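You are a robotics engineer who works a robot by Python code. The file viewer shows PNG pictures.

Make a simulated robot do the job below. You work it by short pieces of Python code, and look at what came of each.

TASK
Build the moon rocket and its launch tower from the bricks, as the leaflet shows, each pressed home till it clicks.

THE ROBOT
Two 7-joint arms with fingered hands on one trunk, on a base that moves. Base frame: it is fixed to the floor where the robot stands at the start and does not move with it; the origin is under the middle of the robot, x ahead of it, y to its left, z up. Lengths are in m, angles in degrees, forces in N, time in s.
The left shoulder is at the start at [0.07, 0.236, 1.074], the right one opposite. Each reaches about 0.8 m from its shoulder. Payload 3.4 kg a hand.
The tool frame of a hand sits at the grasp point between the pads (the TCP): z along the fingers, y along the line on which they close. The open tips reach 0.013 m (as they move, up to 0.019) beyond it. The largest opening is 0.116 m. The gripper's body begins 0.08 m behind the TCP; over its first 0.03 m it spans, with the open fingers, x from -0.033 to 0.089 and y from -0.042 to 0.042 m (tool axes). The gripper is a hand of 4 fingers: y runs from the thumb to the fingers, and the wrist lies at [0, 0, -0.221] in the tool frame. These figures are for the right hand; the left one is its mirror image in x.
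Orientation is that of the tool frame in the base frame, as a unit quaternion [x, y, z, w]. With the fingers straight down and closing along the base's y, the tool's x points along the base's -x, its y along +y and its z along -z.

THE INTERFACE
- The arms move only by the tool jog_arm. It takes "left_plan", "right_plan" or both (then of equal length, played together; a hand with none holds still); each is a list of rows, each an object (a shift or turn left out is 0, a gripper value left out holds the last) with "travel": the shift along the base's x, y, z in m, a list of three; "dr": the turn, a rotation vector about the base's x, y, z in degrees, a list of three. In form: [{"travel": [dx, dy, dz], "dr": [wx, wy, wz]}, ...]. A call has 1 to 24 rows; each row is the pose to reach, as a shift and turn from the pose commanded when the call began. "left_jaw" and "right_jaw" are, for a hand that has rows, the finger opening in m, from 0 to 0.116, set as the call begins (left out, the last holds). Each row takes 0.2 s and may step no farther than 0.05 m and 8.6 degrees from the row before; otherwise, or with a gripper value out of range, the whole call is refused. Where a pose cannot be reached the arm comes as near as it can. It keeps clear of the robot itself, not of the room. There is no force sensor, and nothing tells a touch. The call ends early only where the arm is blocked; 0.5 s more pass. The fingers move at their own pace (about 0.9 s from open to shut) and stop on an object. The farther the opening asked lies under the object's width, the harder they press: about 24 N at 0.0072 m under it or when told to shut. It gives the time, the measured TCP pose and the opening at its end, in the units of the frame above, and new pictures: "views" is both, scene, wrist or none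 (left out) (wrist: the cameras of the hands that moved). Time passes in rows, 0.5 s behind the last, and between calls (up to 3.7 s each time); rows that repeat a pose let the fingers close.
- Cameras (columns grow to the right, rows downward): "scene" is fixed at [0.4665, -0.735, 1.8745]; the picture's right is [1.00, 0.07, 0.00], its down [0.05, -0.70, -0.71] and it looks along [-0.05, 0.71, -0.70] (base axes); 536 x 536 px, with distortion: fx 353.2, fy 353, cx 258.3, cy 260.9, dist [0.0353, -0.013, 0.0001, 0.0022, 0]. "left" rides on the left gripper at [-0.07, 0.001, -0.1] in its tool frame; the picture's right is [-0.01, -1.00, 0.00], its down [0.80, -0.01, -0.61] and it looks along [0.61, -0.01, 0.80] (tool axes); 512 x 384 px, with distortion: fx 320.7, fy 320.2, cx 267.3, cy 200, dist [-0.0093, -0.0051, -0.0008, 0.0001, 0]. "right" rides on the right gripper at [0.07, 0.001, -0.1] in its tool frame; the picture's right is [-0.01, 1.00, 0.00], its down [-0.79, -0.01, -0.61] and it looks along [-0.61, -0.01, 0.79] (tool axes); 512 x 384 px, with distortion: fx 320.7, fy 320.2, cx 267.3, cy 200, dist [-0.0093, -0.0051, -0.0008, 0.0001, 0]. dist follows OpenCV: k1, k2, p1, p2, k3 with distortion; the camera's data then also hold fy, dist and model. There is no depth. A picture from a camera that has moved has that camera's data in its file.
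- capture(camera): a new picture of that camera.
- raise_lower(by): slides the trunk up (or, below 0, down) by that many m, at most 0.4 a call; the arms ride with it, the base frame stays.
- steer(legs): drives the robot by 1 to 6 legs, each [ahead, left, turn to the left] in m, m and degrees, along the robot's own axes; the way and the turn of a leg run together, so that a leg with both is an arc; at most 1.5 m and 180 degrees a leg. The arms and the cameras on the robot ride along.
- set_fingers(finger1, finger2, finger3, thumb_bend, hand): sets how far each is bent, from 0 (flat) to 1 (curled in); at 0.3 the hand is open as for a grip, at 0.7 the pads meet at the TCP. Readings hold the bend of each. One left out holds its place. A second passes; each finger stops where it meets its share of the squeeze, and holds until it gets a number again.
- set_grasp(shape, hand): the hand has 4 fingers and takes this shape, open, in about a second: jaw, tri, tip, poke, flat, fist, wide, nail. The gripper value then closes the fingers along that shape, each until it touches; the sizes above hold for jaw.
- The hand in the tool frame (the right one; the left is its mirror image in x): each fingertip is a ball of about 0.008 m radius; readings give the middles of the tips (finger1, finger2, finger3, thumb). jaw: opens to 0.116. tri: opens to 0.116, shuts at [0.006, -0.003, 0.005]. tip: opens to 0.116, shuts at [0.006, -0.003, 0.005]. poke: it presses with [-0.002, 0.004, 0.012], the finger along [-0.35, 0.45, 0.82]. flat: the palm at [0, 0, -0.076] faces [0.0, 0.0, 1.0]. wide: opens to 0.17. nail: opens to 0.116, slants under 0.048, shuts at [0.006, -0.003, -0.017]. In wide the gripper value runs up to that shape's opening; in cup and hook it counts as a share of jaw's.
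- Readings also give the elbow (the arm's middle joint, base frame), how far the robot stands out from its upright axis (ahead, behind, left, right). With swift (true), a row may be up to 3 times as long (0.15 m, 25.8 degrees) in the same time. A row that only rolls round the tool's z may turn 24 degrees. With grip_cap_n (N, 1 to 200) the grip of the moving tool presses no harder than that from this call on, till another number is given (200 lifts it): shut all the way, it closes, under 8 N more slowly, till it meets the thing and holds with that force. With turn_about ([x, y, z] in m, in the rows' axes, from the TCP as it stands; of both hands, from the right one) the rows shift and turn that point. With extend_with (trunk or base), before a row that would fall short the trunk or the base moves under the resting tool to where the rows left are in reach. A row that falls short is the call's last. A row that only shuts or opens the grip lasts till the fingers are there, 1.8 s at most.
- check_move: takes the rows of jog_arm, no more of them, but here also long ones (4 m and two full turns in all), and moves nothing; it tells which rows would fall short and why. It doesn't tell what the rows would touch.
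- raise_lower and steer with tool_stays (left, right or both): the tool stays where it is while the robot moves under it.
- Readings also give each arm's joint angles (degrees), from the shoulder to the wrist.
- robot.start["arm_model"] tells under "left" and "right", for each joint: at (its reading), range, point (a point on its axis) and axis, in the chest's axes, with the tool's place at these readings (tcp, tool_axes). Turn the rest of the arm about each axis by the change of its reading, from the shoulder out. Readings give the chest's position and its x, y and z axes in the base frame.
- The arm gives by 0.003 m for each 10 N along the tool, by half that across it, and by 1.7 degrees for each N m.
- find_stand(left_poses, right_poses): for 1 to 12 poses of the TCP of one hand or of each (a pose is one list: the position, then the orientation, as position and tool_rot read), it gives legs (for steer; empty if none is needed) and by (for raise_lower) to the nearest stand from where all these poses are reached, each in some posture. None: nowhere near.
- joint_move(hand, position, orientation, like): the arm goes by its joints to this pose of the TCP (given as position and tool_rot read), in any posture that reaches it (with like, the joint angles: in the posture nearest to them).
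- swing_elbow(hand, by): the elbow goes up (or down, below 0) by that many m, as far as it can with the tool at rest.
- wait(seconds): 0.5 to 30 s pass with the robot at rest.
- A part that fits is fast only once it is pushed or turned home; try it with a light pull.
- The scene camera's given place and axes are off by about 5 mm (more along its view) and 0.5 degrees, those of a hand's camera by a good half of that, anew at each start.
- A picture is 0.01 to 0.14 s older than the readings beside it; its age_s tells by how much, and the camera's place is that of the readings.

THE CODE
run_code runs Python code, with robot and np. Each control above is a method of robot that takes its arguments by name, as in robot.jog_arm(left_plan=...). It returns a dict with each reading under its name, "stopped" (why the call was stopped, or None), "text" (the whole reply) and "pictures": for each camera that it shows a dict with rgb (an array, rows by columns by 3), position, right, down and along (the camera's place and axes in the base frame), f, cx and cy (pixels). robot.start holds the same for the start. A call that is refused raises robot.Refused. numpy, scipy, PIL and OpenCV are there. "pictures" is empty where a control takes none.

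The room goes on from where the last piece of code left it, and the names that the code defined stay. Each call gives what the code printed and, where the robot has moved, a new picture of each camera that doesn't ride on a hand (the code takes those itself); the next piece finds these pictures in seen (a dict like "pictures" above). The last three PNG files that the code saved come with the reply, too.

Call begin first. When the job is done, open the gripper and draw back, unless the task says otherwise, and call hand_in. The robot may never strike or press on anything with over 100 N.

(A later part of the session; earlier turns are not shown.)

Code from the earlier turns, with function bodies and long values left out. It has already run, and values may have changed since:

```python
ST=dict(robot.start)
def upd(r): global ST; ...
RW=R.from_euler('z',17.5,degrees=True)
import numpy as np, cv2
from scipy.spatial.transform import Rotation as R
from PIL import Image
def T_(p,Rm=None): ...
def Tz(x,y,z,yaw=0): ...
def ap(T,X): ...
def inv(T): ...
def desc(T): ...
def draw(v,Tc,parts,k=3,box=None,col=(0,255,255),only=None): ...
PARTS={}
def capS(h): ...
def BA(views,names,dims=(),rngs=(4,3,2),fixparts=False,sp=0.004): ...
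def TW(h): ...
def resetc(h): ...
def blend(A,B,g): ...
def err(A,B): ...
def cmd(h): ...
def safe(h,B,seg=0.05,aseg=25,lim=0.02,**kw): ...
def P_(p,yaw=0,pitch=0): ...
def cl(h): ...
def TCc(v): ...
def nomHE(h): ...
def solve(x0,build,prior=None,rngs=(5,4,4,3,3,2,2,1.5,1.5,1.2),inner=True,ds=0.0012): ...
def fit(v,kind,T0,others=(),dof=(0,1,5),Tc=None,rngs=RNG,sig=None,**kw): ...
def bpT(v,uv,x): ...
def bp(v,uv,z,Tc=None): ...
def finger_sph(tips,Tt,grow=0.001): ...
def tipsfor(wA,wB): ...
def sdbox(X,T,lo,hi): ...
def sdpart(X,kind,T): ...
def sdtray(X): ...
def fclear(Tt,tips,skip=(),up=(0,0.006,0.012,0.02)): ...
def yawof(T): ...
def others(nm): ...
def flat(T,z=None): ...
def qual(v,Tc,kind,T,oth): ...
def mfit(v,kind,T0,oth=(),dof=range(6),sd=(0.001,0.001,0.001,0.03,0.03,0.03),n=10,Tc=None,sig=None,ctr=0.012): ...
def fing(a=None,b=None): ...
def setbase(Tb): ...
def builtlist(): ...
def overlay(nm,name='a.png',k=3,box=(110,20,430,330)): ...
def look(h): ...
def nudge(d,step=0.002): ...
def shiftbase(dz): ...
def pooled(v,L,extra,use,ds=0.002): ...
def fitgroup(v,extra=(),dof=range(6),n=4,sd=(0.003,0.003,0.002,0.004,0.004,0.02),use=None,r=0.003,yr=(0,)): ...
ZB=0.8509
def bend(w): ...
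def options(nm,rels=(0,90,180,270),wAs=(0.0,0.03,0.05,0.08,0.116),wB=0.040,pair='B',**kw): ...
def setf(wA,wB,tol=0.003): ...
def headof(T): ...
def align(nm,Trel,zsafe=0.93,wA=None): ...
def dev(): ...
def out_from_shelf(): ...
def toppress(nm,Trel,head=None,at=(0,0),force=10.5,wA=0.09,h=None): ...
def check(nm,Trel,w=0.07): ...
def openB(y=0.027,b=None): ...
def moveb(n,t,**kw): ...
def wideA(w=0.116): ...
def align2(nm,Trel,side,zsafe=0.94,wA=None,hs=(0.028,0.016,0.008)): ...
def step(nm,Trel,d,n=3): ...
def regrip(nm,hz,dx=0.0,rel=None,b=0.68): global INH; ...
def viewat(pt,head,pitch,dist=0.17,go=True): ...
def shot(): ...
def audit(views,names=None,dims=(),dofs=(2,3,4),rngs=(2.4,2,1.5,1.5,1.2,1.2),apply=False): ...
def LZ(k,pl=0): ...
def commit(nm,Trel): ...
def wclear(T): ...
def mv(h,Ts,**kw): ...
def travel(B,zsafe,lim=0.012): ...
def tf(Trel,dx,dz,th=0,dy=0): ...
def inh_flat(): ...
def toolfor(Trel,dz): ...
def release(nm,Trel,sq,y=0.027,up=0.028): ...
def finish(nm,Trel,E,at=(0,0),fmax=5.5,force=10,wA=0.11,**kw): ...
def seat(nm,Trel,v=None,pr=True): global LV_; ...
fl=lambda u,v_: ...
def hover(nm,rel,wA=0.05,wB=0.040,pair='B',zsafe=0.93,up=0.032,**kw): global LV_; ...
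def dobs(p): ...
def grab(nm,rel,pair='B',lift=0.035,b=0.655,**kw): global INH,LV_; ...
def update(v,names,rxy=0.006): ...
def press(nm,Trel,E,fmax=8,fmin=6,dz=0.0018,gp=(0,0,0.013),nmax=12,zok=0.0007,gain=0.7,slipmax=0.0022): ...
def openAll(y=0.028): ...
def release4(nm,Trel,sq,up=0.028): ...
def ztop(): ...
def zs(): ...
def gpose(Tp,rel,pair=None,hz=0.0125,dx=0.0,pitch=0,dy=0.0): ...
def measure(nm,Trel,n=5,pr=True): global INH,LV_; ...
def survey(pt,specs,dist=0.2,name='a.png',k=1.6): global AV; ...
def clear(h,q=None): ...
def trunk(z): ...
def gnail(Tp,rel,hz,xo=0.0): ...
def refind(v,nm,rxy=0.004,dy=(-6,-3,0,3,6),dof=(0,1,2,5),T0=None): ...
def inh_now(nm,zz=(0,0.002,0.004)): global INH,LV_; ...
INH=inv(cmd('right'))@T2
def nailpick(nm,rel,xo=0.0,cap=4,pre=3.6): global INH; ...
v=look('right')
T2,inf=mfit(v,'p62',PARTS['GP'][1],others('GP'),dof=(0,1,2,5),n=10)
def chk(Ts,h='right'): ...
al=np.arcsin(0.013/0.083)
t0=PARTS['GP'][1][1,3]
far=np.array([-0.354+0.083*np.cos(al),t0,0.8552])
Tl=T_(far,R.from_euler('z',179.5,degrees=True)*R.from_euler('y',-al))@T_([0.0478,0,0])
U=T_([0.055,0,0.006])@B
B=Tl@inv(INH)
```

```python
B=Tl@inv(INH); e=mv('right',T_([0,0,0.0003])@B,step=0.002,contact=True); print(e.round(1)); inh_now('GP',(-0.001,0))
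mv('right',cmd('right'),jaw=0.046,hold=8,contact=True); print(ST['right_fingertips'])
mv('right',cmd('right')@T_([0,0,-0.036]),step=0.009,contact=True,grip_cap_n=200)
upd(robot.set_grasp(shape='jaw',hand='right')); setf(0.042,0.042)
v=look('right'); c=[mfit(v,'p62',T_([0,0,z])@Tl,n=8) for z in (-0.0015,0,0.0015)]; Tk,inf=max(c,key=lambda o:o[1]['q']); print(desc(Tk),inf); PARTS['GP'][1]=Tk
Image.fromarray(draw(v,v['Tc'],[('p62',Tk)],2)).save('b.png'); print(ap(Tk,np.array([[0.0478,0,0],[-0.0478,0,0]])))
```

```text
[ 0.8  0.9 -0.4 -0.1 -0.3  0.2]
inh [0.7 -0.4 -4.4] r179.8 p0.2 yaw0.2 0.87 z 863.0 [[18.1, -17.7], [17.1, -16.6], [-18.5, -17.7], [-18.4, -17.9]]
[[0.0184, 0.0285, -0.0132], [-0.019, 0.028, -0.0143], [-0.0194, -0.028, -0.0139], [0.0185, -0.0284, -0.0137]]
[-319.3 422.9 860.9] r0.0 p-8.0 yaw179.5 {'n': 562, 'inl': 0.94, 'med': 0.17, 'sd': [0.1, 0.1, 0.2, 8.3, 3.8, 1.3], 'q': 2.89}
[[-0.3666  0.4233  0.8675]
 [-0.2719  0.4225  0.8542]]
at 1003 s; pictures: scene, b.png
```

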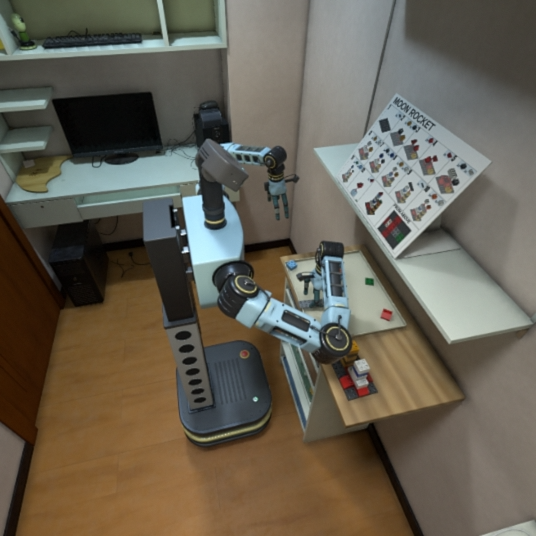

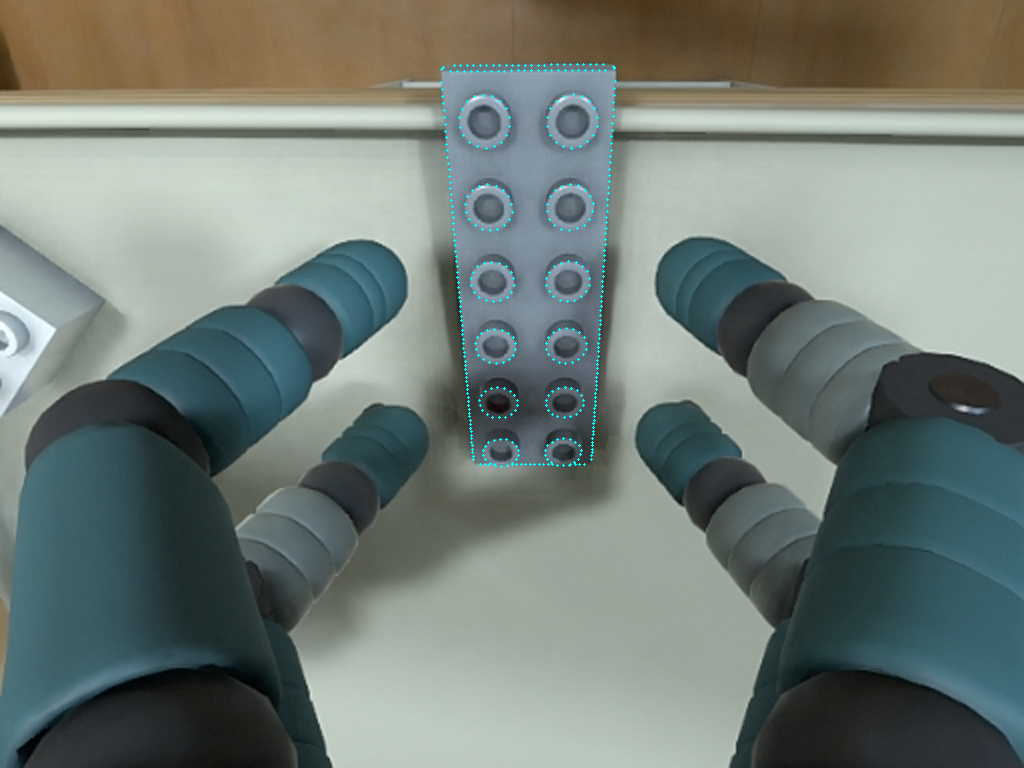

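```python
FL=R.from_euler('x',180,degrees=True)
G=Tk@inv(T_([-0.002,0,0.0093],FL)); print(desc(G), ap(G,np.array([[0.019,0,0.005],[-0.019,0,0.005]])))
e=mv('right',G@T_([0,0,-0.003]),step=0.006,contact=True); print(e.round(1))
v=look('right'); T2,inf=mfit(v,'p62',Tk,n=8); print(desc(T2),inf['inl']); G=T2@inv(T_([-0.002,0,0.0093],FL))
e=mv('right',G,step=0.0015,contact=True); print(e.round(1))
INH=inv(cmd('right'))@T2; inh_now('GP',(0,0.001))
e=mv('right',cmd('right'),jaw=0.0,hold=8,contact=True,grip_cap_n=10); print(e.round(1)); inh_now('GP',(0,0.001))
```

```text
[-320.0 422.9 870.3] r-180.0 p-8.0 yaw179.5 [[-0.3395  0.4231  0.868 ]
 [-0.3018  0.4227  0.8628]]
[-0.4  0.9  0.7  0.1 -0.2  0.3]
[-319.4 422.7 860.9] r-0.0 p-8.1 yaw179.4 0.87
[ 1.6 -0.4  1.7  0.1 -0.4  0.4]
inh [-1.8 0.1 9.7] r179.8 p0.3 yaw0.1 0.9 z 860.6 [[29.6, 4.7], [29.0, 5.5], [-29.9, 5.5], [-30.0, 5.3]]
[ 1.7 -0.5  1.6  0.1 -0.4  0.4]
inh [-1.8 0.5 8.9] r-179.9 p0.3 yaw0.7 0.9 z 861.4 [[21.4, 4.1], [21.6, 3.8], [-21.2, 5.2], [-19.3, 4.4]]
at 1007 s; pictures: scene, b.png
```

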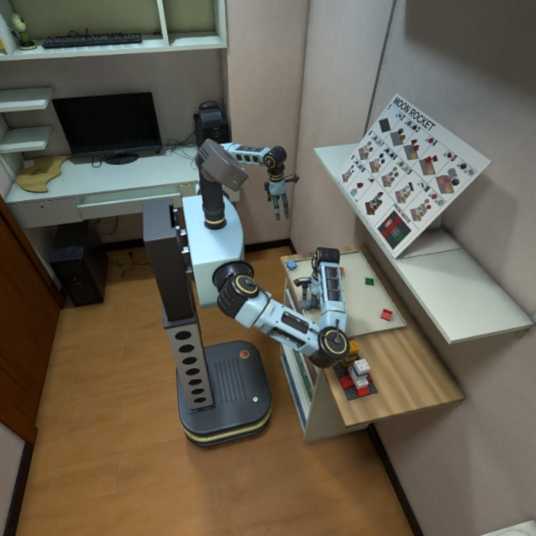

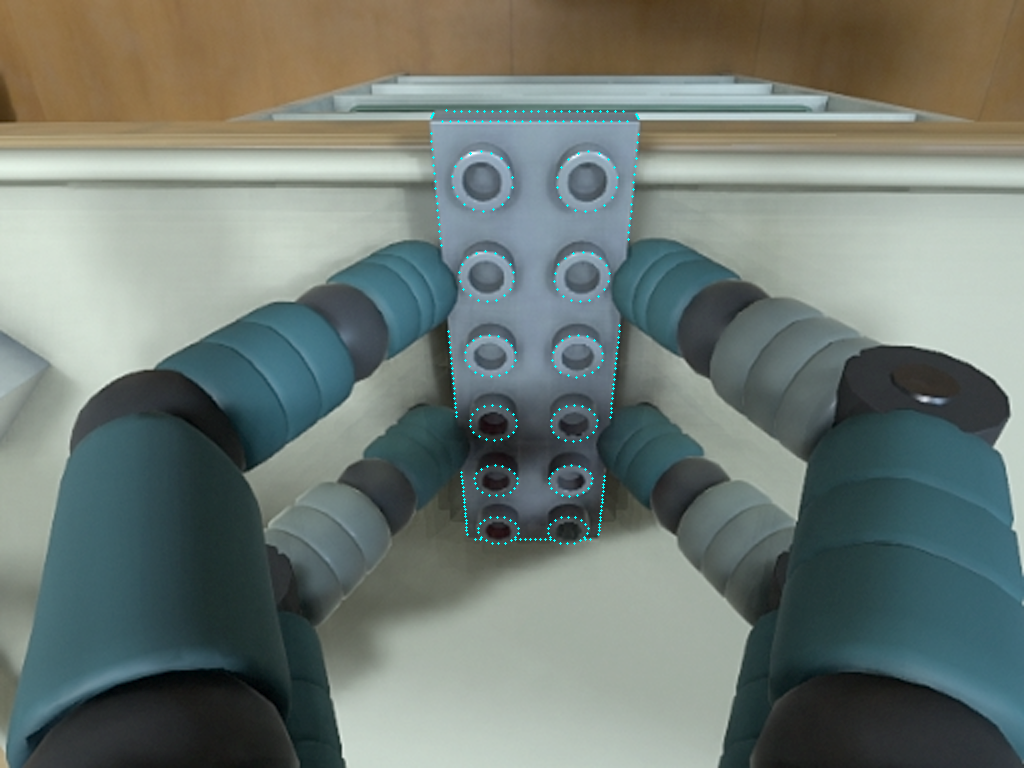

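```python
e=mv('right',T_([0,0,0.008])@cmd('right'),step=0.003,contact=True); inh_now('GP',(0,0.002,0.005))
e=mv('right',T_([0.055,0,0.002])@cmd('right'),step=0.012,contact=True); inh_now('GP',(0,0.002))
A=P_([-0.262,0.423,0.880],0,0); mv('right',A,step=0.01,astep=3,contact=True); inh_now('GP',(0,0.002))
mv('right',[T_([0.03,0,0])@A,A,T_([0,0.03,0.004])@A,A],contact=True,step=0.03); upd(robot.wait(seconds=3)); inh_now('GP',(0,0.002))
```

```text
inh [-1.7 0.5 8.8] r-179.9 p0.5 yaw0.7 0.91 z 869.5 [[21.4, 4.1], [21.6, 3.8], [-21.2, 5.2], [-19.3, 4.4]]
inh [-1.7 0.5 8.8] r-179.8 p0.5 yaw0.7 0.89 z 871.5 [[21.4, 4.1], [21.6, 3.8], [-21.2, 5.2], [-19.3, 4.4]]
inh [-1.8 0.5 8.9] r-179.8 p0.4 yaw0.7 0.88 z 871.1 [[21.4, 4.1], [21.6, 3.8], [-21.2, 5.2], [-19.3, 4.4]]
inh [-1.8 0.4 9.0] r-180.0 p0.4 yaw0.4 0.88 z 871.0 [[21.4, 4.1], [21.6, 3.8], [-21.2, 5.2], [-20.9, 3.9]]
at 1016 s; pictures: scene, b.png
```

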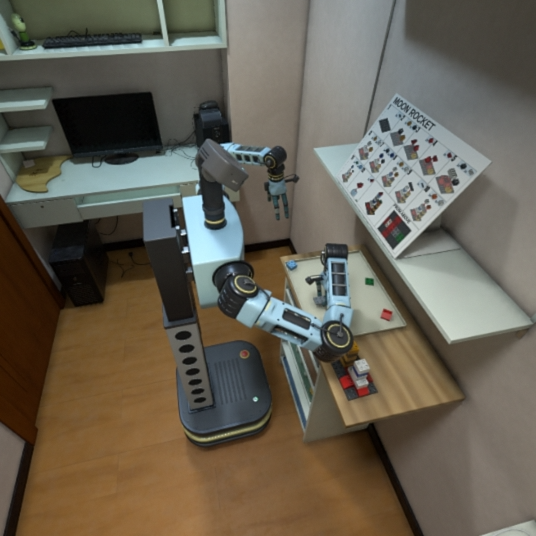

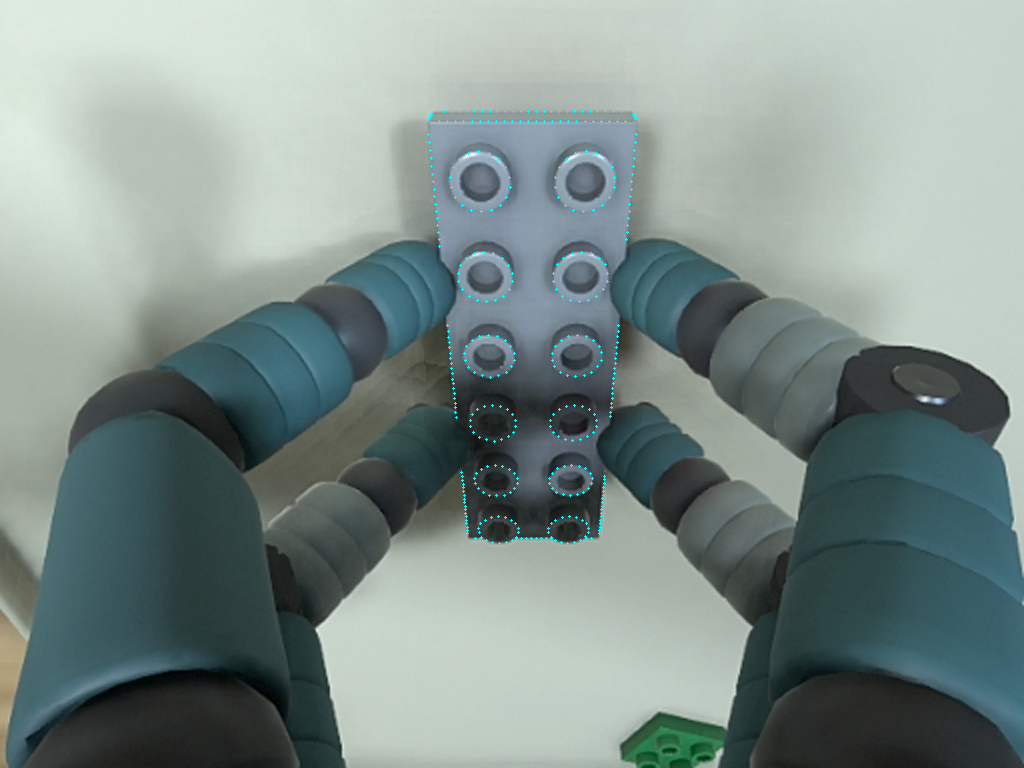

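```python
safe('right',P_([-0.278,0.423,0.895],92,0),seg=0.05,aseg=46,lim=0.012); inh_now('GP',(0,0.002)); cl('right')
TR=Tz(0.016,0,LZ(5),180); B=toolfor(TR,0.03); print(desc(B))
safe('right',P_([-0.282,0.36,1.0],92,0),seg=0.06,lim=0.012,step=0.025); trunk(1.18); inh_now('GP',(0,0.002)); cl('right')
chk([B,toolfor(TR,0.0)])
```

```text
inh [-1.7 0.4 8.8] r-180.0 p0.5 yaw0.4 0.88 z 886.1 [[21.4, 4.1], [21.6, 3.8], [-21.2, 5.2], [-20.9, 3.9]]
right W [-0.2775  0.4231  0.8944] z [-0.003  0.008 -1.   ] x [ 0.036 -0.999 -0.008] w 0.0278 q [71.7, 38.3, -76.4, 115.9, -101.9, 97.7, 73.2] el [-0.39  0.14  1.08] stop None
   clear {'up': 0.159, 'fore': 0.064, 'hand': 0.064, 'cam': 0.183, 'upM': 0.087, 'foreM': 0.092}
[-284.8 144.6 992.5] r180.0 p0.1 yaw-87.4
chest 1.1793 left z 1.0514
inh [-1.7 0.2 8.7] r179.8 p0.5 yaw-0.0 0.87 z 993.3 [[22.1, 3.7], [21.6, 3.8], [-21.2, 5.2], [-20.9, 3.9]]
right W [-0.2823  0.3598  1.0025] z [ 0.     0.003 -1.   ] x [ 0.034 -0.999 -0.003] w 0.0281 q [83.4, 51.1, -74.2, 121.7, -88.2, 101.0, 68.3] el [-0.41  0.09  1.16] stop None
   clear {'up': 0.157, 'fore': 0.038, 'hand': 0.038, 'cam': 0.094, 'upM': 0.176, 'foreM': 0.185}
every row is in reach
right fingertips at the last pose, as now bent (base frame): [[0.708, -0.197, 0.958], [0.696, -0.161, 0.959], [0.735, -0.147, 0.958], [0.748, -0.183, 0.959]]
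at 1027 s; pictures: scene, b.png
```

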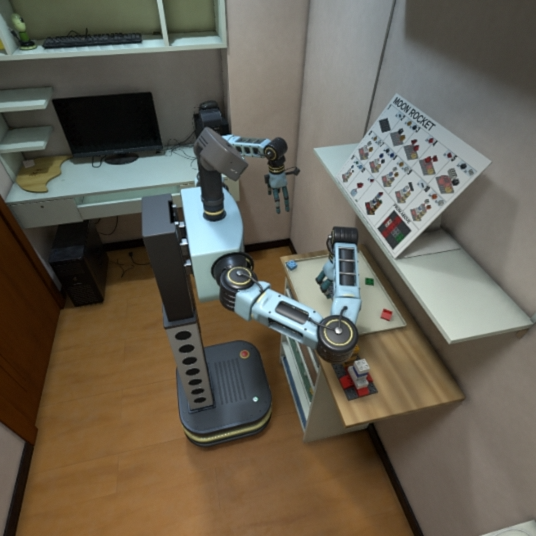

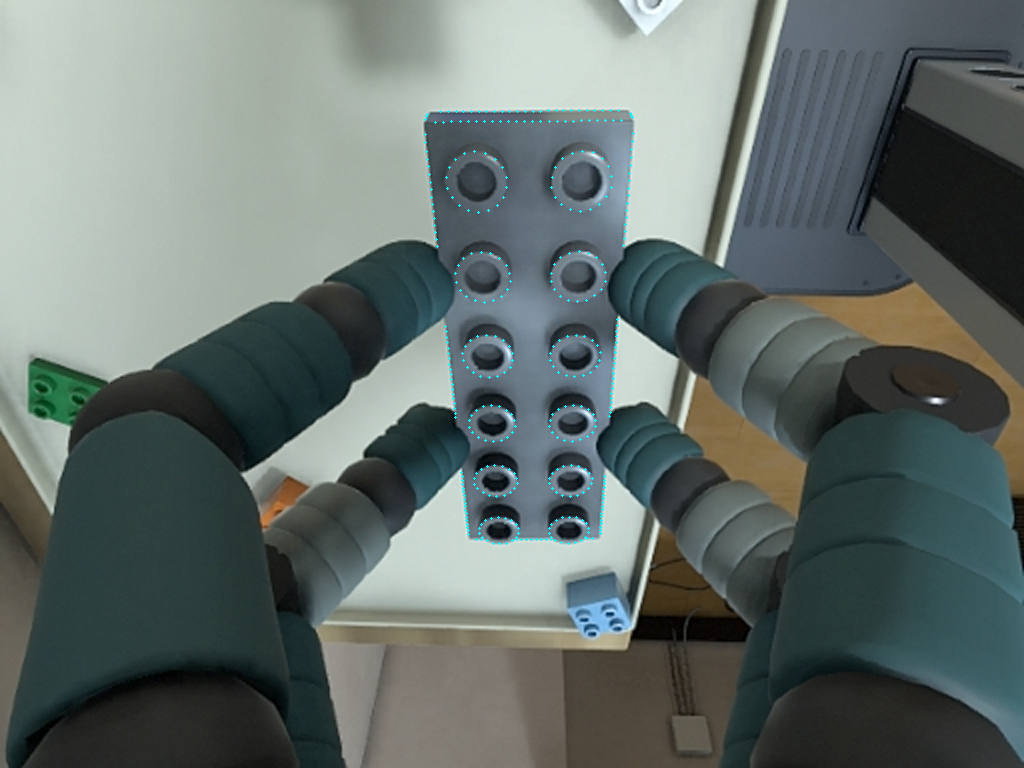

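```python
safe('right',toolfor(TR,0.036),seg=0.08,lim=0.012,step=0.025); cl('right')
mv('right',toolfor(TR,0.018),step=0.008); E=measure('GP',TR); overlay('GP','a.png',k=2,box=(0,0,512,384))
mv('right',toolfor(TR,0.009),step=0.004,contact=True); E=measure('GP',TR)
overlay('GP','p.png',k=3,box=(110,0,430,330))
```

```text
right W [-0.2862  0.1456  0.9984] z [-0.    -0.003 -1.   ] x [ 0.04  -0.999  0.003] w 0.028 q [77.4, 86.1, -69.2, 117.3, -87.0, 97.6, 29.1] el [-0.56  0.01  1.18] stop None
   clear {'up': 0.301, 'fore': 0.039, 'hand': 0.039, 'cam': 0.098, 'upM': 0.287, 'foreM': 0.208}
  off [0.0 1.4 19.4] r-0.3 p-0.7 yaw0.2 | inhand [-1.6 0.2 8.6] r179.7 p0.6 yaw-0.0 0.88 | base [-286.1 130.8 849.6] r-0.0 p-0.2 yaw92.1 0.82
  off [0.6 0.4 8.8] r-0.3 p-0.6 yaw0.2 | inhand [-1.6 0.2 8.6] r179.7 p0.6 yaw-0.0 0.89 | base [-286.6 131.6 849.7] r-0.1 p-0.3 yaw91.9 0.84
at 1033 s; pictures: scene, a.png, p.png
```

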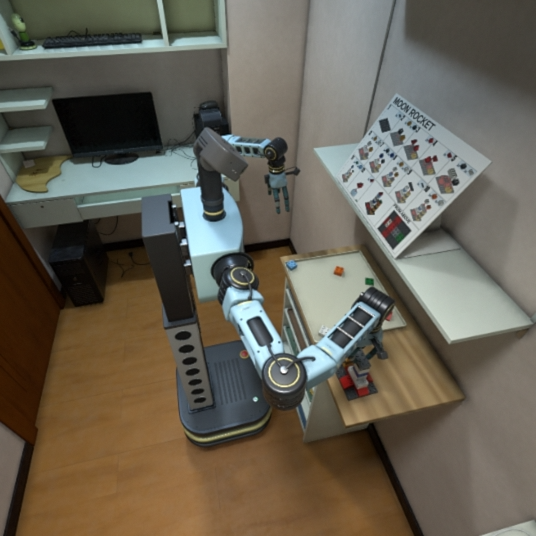

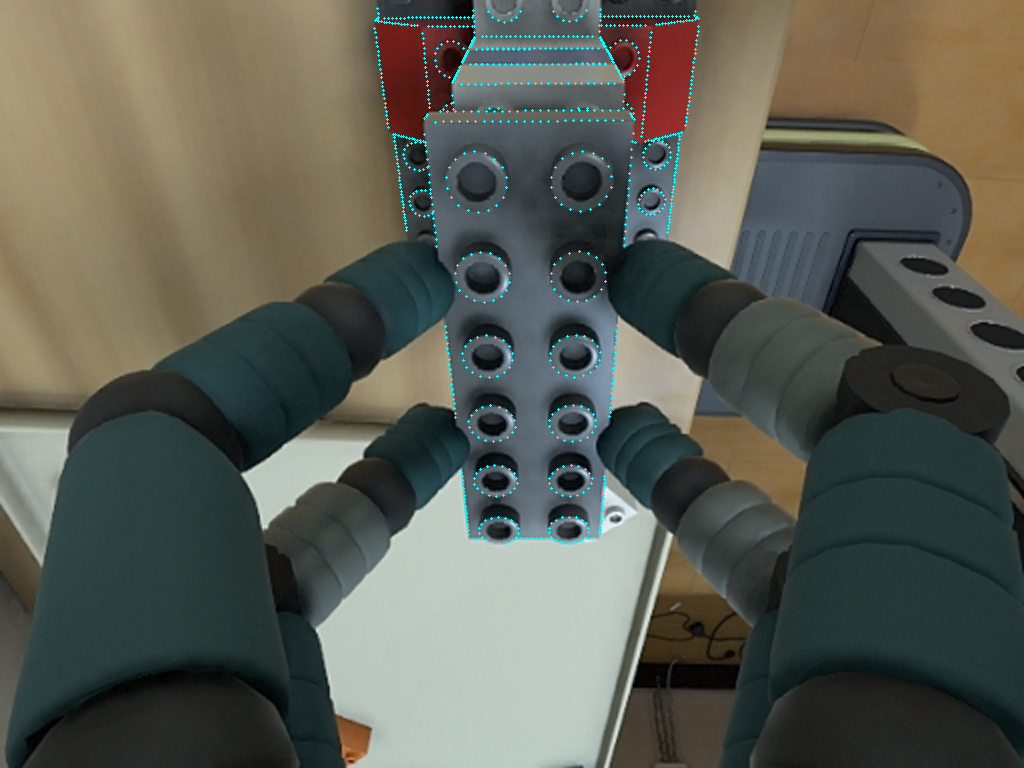

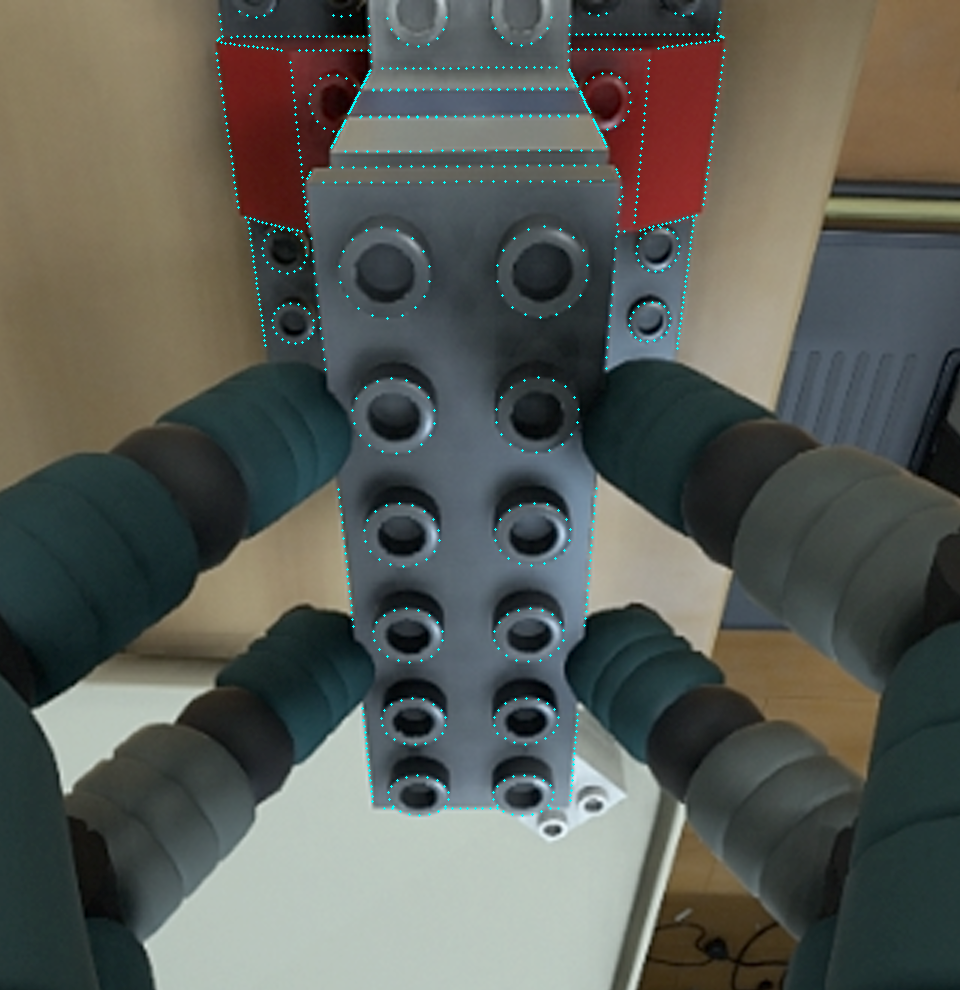

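```python
for i in range(3):
    mv('right',toolfor(TR,0.0058),step=0.004,contact=True); E=measure('GP',TR)
    if np.abs(E[:2,3]).max()<0.0004 and np.abs(err(np.eye(4),E)[3:]).max()<0.8: break
E,sq=press('GP',TR,E,fmax=3.5,fmin=3,dz=0.0015,gp=(0,0,0.004),slipmax=0.0015)
print(dev().round(1),ST['right_fingertips'])
```

```text
off [-0.3 -0.6 6.3] r-0.3 p-0.2 yaw-0.3 | inhand [-1.6 0.2 8.6] r179.6 p0.5 yaw-0.0 0.88 | base [-285.9 130.8 849.3] r-0.1 p-0.1 yaw92.1 0.83
  off [-0.0 0.9 4.8] r-0.1 p-0.2 yaw-0.2 | inhand [-1.6 0.2 8.6] r179.7 p0.6 yaw-0.0 0.88 | base [-287.0 129.9 850.4] r-0.0 p0.3 yaw92.3 0.81
  off [0.6 -0.4 5.1] r-0.0 p-0.6 yaw0.2 | inhand [-1.6 0.2 8.6] r179.7 p0.6 yaw-0.0 0.87 | base [-287.2 130.7 851.0] r0.3 p0.1 yaw92.1 0.82
   press [0.6 -0.6 5.1] r-0.0 p-0.7 yaw0.2 give 1.5 / 0.3 slip -0.0
   press [0.0 -0.5 4.4] r0.1 p-0.0 yaw0.2 give 2.0 / 0.4 slip 0.2
   press [0.1 0.0 3.8] r-0.1 p-0.0 yaw-0.0 give 2.6 / 2.1 slip 0.6
   press [0.1 0.0 3.7] r-0.0 p-0.0 yaw-0.1 give 3.7 / 3.3 slip 0.8
[-1.5  0.5  3.3  0.  -0.2  0. ] [[0.0182, 0.0221, 0.0042], [-0.0191, 0.0216, 0.0038], [-0.0181, -0.0218, 0.0041], [0.0186, -0.0209, 0.0039]]
at 1037 s; pictures: scene, p.png
```

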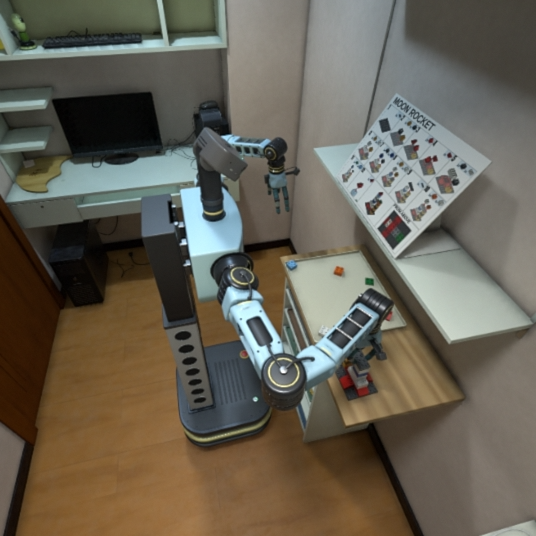

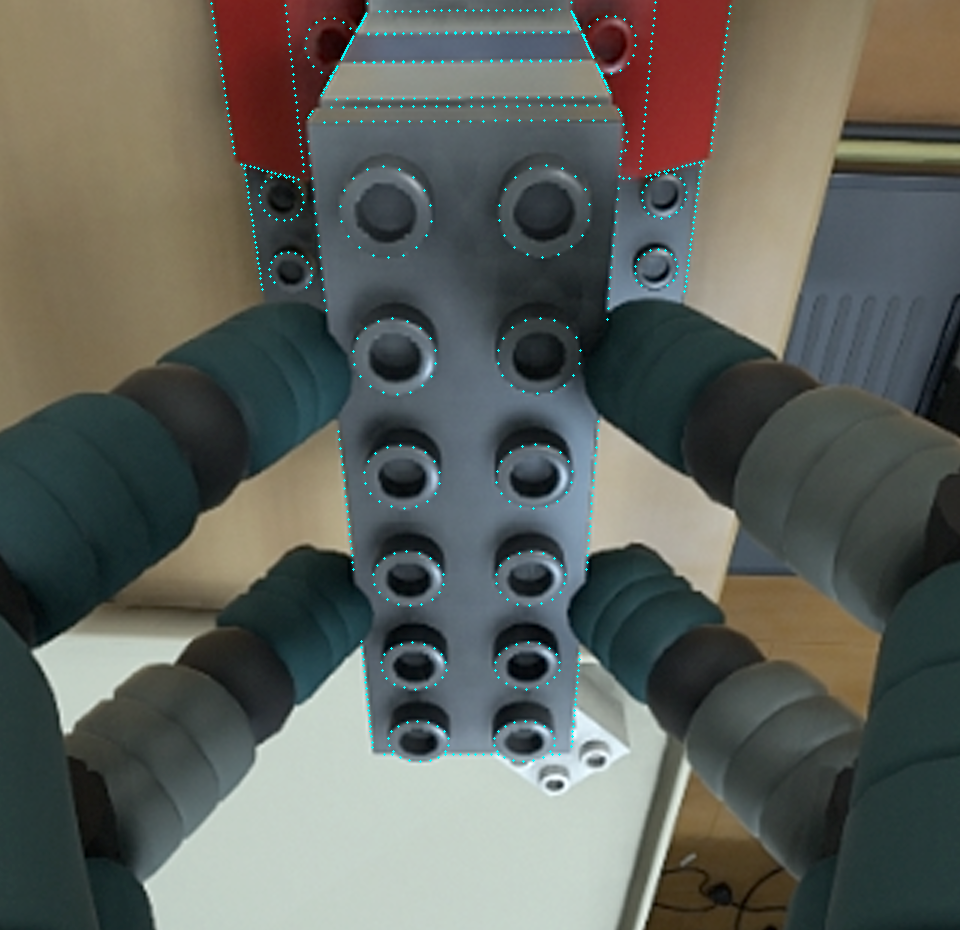

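```python
nudge([0,0,max(sq-0.8,0)/1000],0.004); setbase(flat(PARTS['BASE'][1],ZB-0.0005))
mv('right',cmd('right'),jaw=0.048,hold=6,contact=True); print(ST['right_fingertips'])
mv('right',T_([0,0,0.028])@cmd('right'),step=0.008,contact=True,grip_cap_n=200); setbase(flat(PARTS['BASE'][1],ZB))
E=seat('GP',TR); overlay('GP','r.png',box=(110,0,430,330))
```

```text
[[0.0195, 0.0318, 0.0034], [-0.0191, 0.0312, 0.0045], [-0.0193, -0.0323, 0.0043], [0.0192, -0.0322, 0.0044]]
  seat GP [0.1 -0.0 3.6] r-0.2 p-0.0 yaw-0.0 0.83 | xy fixed [0.0 -0.0 3.5] r-0.1 p0.1 yaw-0.0 0.83 | base [-286.4 131.0 850.7] r0.3 p-0.0 yaw92.3 0.8
at 1041 s; pictures: scene, r.png
```

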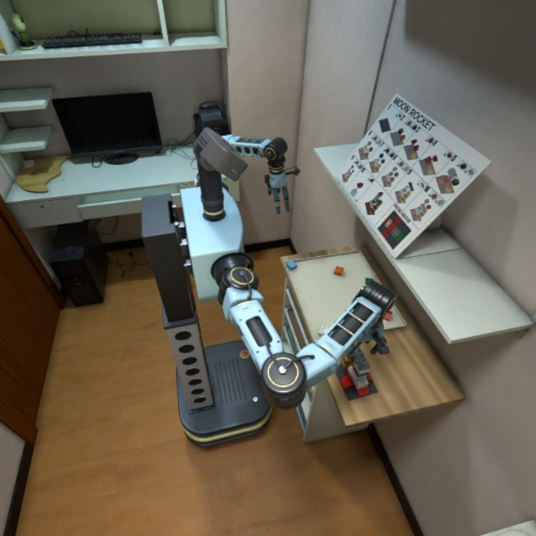

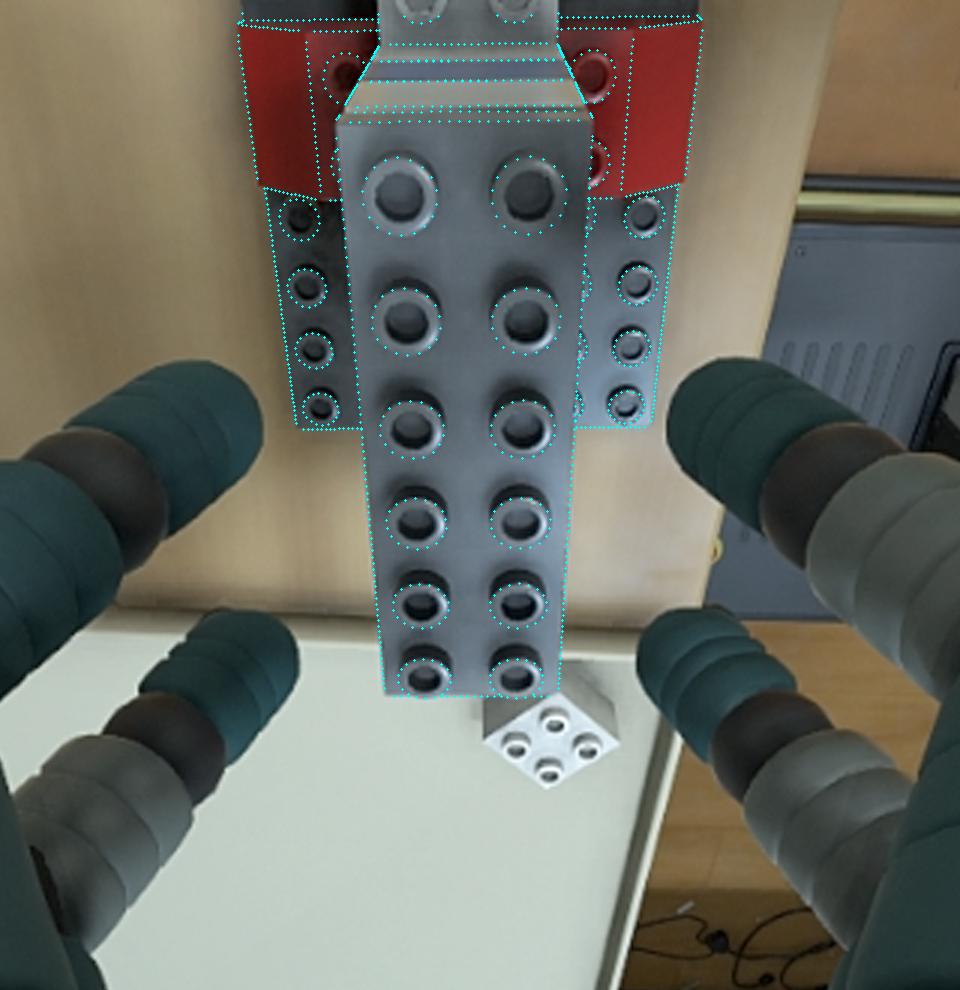

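```python
Tp=flat(PARTS['BASE'][1])@TR; G=gpose(Tp,180,None,hz=0.006+0.0115); print(desc(G),desc(cmd('right')))
mv('right',T_([0,0,0.010])@G,contact=True,step=0.01); setf(0.0,0.0,0.002); print(ST['right_fingertips'])
e=mv('right',T_([0,0,0.004])@G,contact=True,step=0.003); log=[e[2]]; tot=0
while e[2]<13 and tot<0.024:
    d=np.clip(13.5-e[2],1.5,3)/1000; e=nudge([0,0,-d]); tot+=d; log.append(e[2])
print(np.round(log,1),tot,e.round(1),ST['right_fingertips'])
mv('right',T_([0,0,0.010])@G,contact=True,step=0.005)
E=check('GP',TR)
```

```text
[-287.1 147.0 975.5] r180.0 p0.0 yaw-87.7 [-286.4 145.6 992.5] r-179.9 p-0.1 yaw-87.8
[[0.0188, 0.0072, 0.0051], [-0.0189, 0.0079, 0.0052], [-0.0187, -0.0094, 0.0041], [0.019, -0.0078, 0.0037]]
[ 1.2  3.8  5.2  7.8  8.4 10.  13.8] 0.018 [-1.7  2.8 13.8 -0.  -0.7  0.1] [[0.0186, 0.005, 0.004], [-0.0186, 0.006, 0.0043], [-0.0189, -0.0096, 0.0041], [0.0201, -0.007, 0.0031]]
  tips [[55.4, 6.1], [42.1, 5.0], [-41.9, 5.2], [-58.3, 5.7]] [0.38, 0.47, 0.47, 0.35]
  seat GP [-0.0 0.0 0.2] r-0.3 p0.1 yaw-0.1 0.89 | xy fixed [0.0 0.0 0.2] r-0.2 p0.0 yaw-0.0 0.88 | base [-288.5 131.7 850.4] r-0.0 p-0.1 yaw91.6 0.75
at 1054 s; pictures: scene, r.png
```

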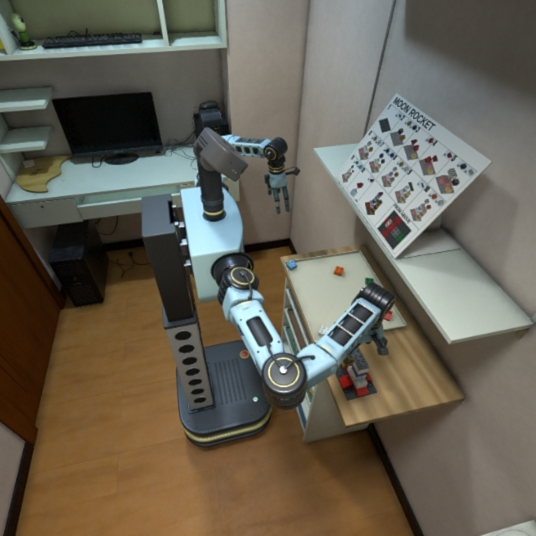

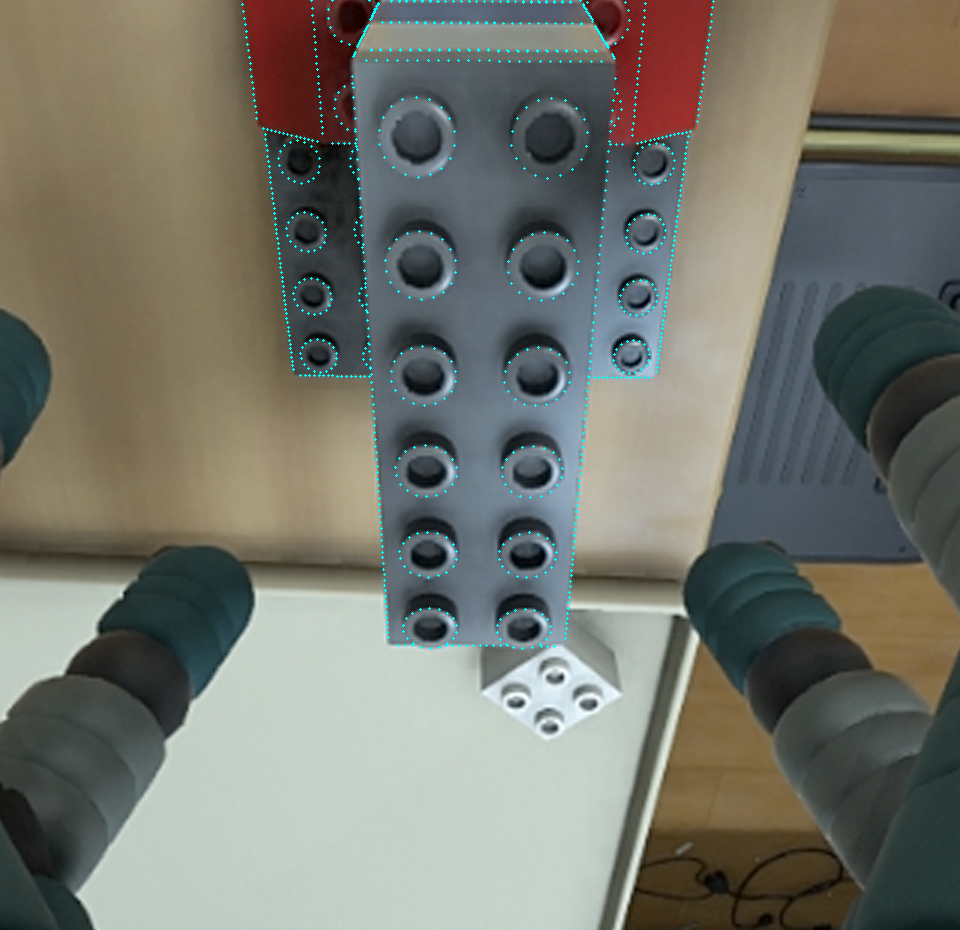

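```python
commit('GP',TR); print(zs(),ztop())
mv('right',T_([0,0,0.02])@cmd('right'),step=0.02)
safe('right',P_([-0.30,0.33,1.005],92,0),seg=0.08,lim=0.012)
v=look('right'); update(v,['W1']); Image.fromarray(draw(v,v['Tc'],[tuple(PARTS['W1'])],2)).save('a.png')
for wB in (0.040,0.037): options('W1',wB=wB,hz=0.012)
options('W1',wB=0.038,hz=0.014)
options('O',hz=0.012); options('LB',hz=0.012,wB=0.038); options('LB',hz=0.012,wB=0.038,pair='A'); cl('right')
```

```text
1.0037 0.9637
  W1 [-317.5 298.5 855.0] r0.0 p0.0 yaw45.1 {'n': 227, 'inl': 0.88, 'med': 0.14, 'q': 3.93} [-1.2  2.   0.   0.   0.  -0.2]
W1 rel 0 head 45 [(0.0, ('tray', -9.0)), (0.03, ('tray', -6.6)), (0.05, ('tray', 0.6)), (0.08, ('tray', 1.8)), (0.116, ('tray', 1.8))]
W1 rel 90 head 135 [(0.0, ('tray', -9.0)), (0.03, ('tray', 0.9)), (0.05, ('tray', 1.4)), (0.08, ('tray', 1.4)), (0.116, ('tray', 1.4))]
W1 rel 180 head 225 [(0.0, ('tray', 1.8)), (0.03, ('tray', 1.8)), (0.05, ('tray', 1.8)), (0.08, ('tray', 1.8)), (0.116, ('tray', 1.8))]
W1 rel 270 head 315 [(0.0, ('tray', -4.2)), (0.03, ('tray', -6.3)), (0.05, ('tray', 0.7)), (0.08, ('tray', 1.4)), (0.116, ('tray', 1.4))]
W1 rel 0 head 45 [(0.0, ('tray', -9.0)), (0.03, ('tray', -6.6)), (0.05, ('tray', 0.6)), (0.08, ('tray', 2.8)), (0.116, ('tray', 2.8))]
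W1 rel 90 head 135 [(0.0, ('tray', -9.0)), (0.03, ('tray', 0.9)), (0.05, ('tray', 2.4)), (0.08, ('tray', 2.4)), (0.116, ('tray', 2.4))]
W1 rel 180 head 225 [(0.0, ('tray', 2.8)), (0.03, ('tray', 2.8)), (0.05, ('tray', 2.8)), (0.08, ('tray', 2.8)), (0.116, ('tray', 2.8))]
W1 rel 270 head 315 [(0.0, ('tray', -4.2)), (0.03, ('tray', -6.3)), (0.05, ('tray', 0.7)), (0.08, ('tray', 2.4)), (0.116, ('tray', 2.4))]
W1 rel 0 head 45 [(0.0, ('tray', -7.0)), (0.03, ('tray', -6.2)), (0.05, ('tray', 0.6)), (0.08, ('tray', 3.1)), (0.116, ('tray', 3.1))]
W1 rel 90 head 135 [(0.0, ('tray', -7.0)), (0.03, ('tray', 1.0)), (0.05, ('tray', 2.7)), (0.08, ('tray', 2.7)), (0.116, ('tray', 2.7))]
W1 rel 180 head 225 [(0.0, ('tray', 3.1)), (0.03, ('tray', 3.1)), (0.05, ('tray', 3.1)), (0.08, ('tray', 3.1)), (0.116, ('tray', 3.1))]
W1 rel 270 head 315 [(0.0, ('tray', -3.1)), (0.03, ('tray', -6.1)), (0.05, ('tray', 0.7)), (0.08, ('tray', 2.7)), (0.116, ('tray', 2.7))]
O rel 0 head 50 [(0.0, ('G', 58.8)), (0.03, ('G', 58.8)), (0.05, ('G', 58.8)), (0.08, ('G', 56.8)), (0.116, ('G', 41.1))]
O rel 90 head 140 [(0.0, ('G', 54.6)), (0.03, ('G', 54.5)), (0.05, ('G', 56.4)), (0.08, ('G', 61.9)), (0.116, ('G', 71.7))]
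O rel 180 head 230 [(0.0, ('G', 58.8)), (0.03, ('G', 58.8)), (0.05, ('G', 58.0)), (0.08, ('G', 48.8)), (0.116, ('G', 33.3))]
O rel 270 head 320 [(0.0, ('G', 93.1)), (0.03, ('G', 93.1)), (0.05, ('G', 93.1)), (0.08, ('G', 93.1)), (0.116, ('G', 93.1))]
LB rel 0 head 23 [(0.0, ('tray', -8.9)), (0.03, ('tray', -8.9)), (0.05, ('tray', -8.9)), (0.08, ('tray', -8.9)), (0.116, ('tray', -8.9))]
LB rel 90 head 113 [(0.0, ('tray', -9.0)), (0.03, ('tray', -9.0)), (0.05, ('tray', -9.0)), (0.08, ('tray', -9.0)), (0.116, ('tray', -9.0))]
LB rel 180 head 203 [(0.0, ('tray', -8.9)), (0.03, ('tray', -8.9)), (0.05, ('tray', -8.9)), (0.08, ('tray', -8.9)), (0.116, ('tray', -8.9))]
LB rel 270 head 293 [(0.0, ('tray', -9.0)), (0.03, ('tray', -9.0)), (0.05, ('tray', -9.0)), (0.08, ('tray', -9.0)), (0.116, ('tray', -9.0))]
LB rel 0 head 23 [(0.0, ('tray', -8.9)), (0.03, ('tray', -8.9)), (0.05, ('tray', -8.9)), (0.08, ('tray', -8.9)), (0.116, ('tray', -8.9))]
LB rel 90 head 113 [(0.0, ('tray', -9.0)), (0.03, ('tray', -9.0)), (0.05, ('tray', -9.0)), (0.08, ('tray', -9.0)), (0.116, ('tray', -9.0))]
LB rel 180 head 203 [(0.0, ('tray', -8.9)), (0.03, ('tray', -8.9)), (0.05, ('tray', -8.9)), (0.08, ('tray', -8.9)), (0.116, ('tray', -8.9))]
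LB rel 270 head 293 [(0.0, ('tray', -9.0)), (0.03, ('tray', -9.0)), (0.05, ('tray', -9.0)), (0.08, ('tray', -9.0)), (0.116, ('tray', -9.0))]
right W [-0.2997  0.3292  1.0049] z [ 0.002 -0.006 -1.   ] x [ 0.04  -0.999  0.006] w 0.1019 q [80.2, 58.6, -71.0, 127.0, -87.9, 101.6, 65.6] el [-0.44  0.06  1.17] stop None
   clear {'up': 0.186, 'fore': 0.055, 'hand': 0.055, 'cam': 0.106, 'upM': 0.185, 'foreM': 0.189}
at 1057 s; pictures: scene, a.png
```

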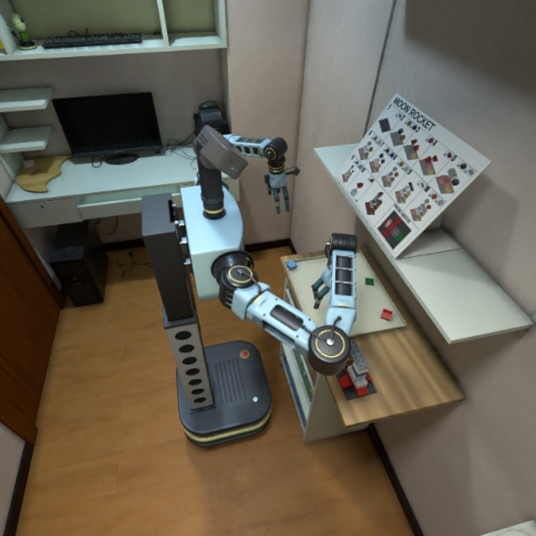

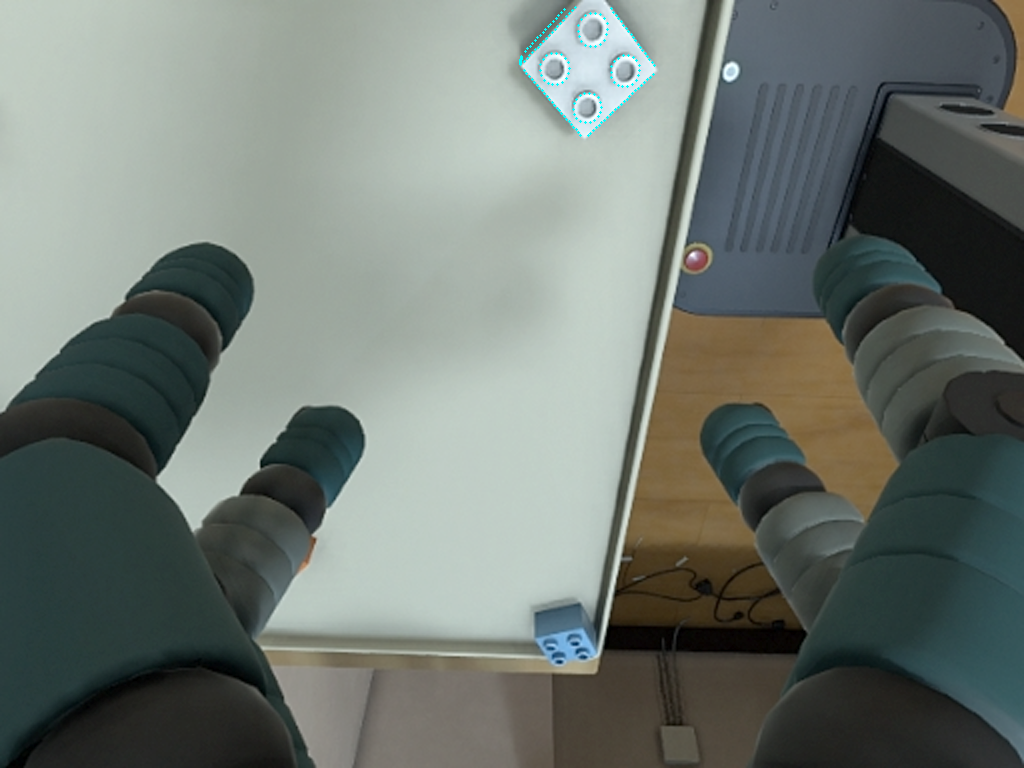

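```python
G=gpose(PARTS['W1'][1],180,'B',hz=0.013); chk([P_([-0.30,0.33,1.0],160,0),T_([0,0,0.1])@G,G])
mv('right',P_([-0.30,0.33,1.0],160,0))
hover('W1',180,wA=0.05,wB=0.038,hz=0.013,zsafe=zs(),up=0.03)
print(fclear(gpose(PARTS['W1'][1],180,'B',hz=0.013),np.array(ST['right_fingertips']),skip=['W1']))
```

```text
every row is in reach
right fingertips at the last pose, as now bent (base frame): [[0.715, -0.028, 0.867], [0.684, -0.055, 0.867], [0.606, -0.015, 0.868], [0.611, 0.024, 0.867]]
W1 [-317.0 295.8 854.8] r0.0 p0.0 yaw45.2 {'n': 254, 'inl': 0.88, 'med': 0.19, 'q': 3.9} moved [ 0.5 -2.7 -0.2  0.   0.   0.1]
right W [-0.3037  0.3112  0.9021] z [-0.006  0.001 -1.   ] x [ 0.707  0.707 -0.004] w 0.0537 q [68.6, 63.4, -78.8, 127.5, -102.2, 89.4, -71.5] el [-0.47  0.05  1.13] stop None
   clear {'up': 0.215, 'fore': 0.078, 'hand': 0.078, 'cam': 0.165, 'upM': 0.178, 'foreM': 0.123}
[('tray', -0.0), ('K3', 54.3), ('Y3', 54.3)]
at 1067 s; pictures: scene, h.png
```

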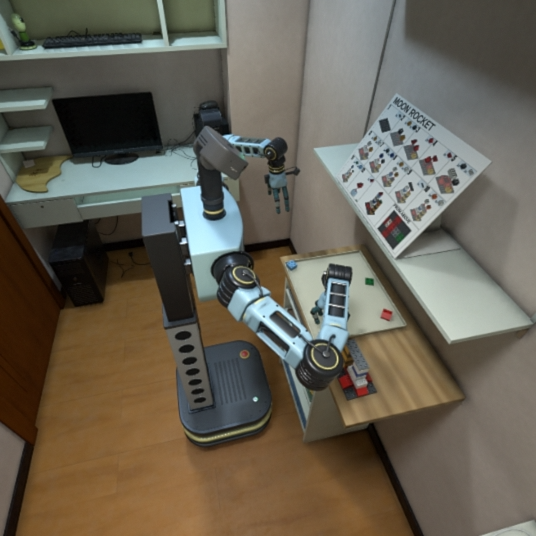

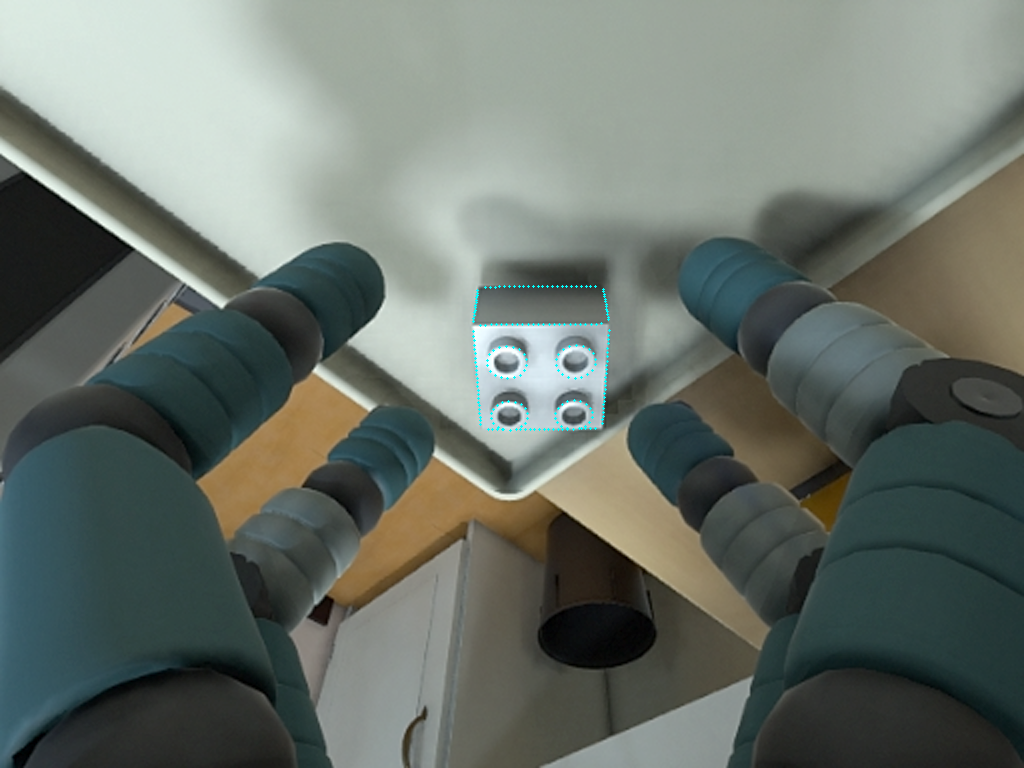

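```python
print(ST['right_fingertips'])
best=max([(fclear(gpose(PARTS['W1'][1],180,'B',hz=0.013,dx=dx,dy=dy),np.array(ST['right_fingertips']),skip=['W1'])[0][1],dx,dy) for dx in(-0.003,0.003) for dy in (-0.001,0,0.001)]); print(best)
_,dx,dy=best
grab('W1',180,hz=0.013,lift=0.031,b=0.638,dx=dx,dy=dy); wideA(0.1)
```

```text
[[0.0189, 0.0346, 0.0052], [-0.0184, 0.0276, 0.0062], [-0.0196, -0.0291, 0.0051], [0.0182, -0.0343, 0.0037]]
(2.8, 0.003, 0.001)
  at grasp [-1.2  1.  -0.3  0.  -0.1  0.2] [ 1.1 -0.2 -0.7 -0.  -0.  -0.2] 0.87
  tips [[34.6, 5.2], [21.9, 4.9], [-21.9, 5.3], [-34.3, 3.7]] [0.52, 0.6, 0.6, 0.52]
  tips [[34.6, 5.2], [22.6, 6.3], [-21.3, 5.5], [-34.3, 3.7]] [0.52, 0.6, 0.61, 0.52]
  held [-21.7 0.4 17.5] r-179.7 p-0.2 yaw0.0 {'n': 242, 'inl': 0.88, 'med': 0.17, 'sd': [0.3, 0.1, 0.3, 8.4, 6.1, 6.0], 'q': 4.06}
at 1075 s; pictures: scene, g.png
```

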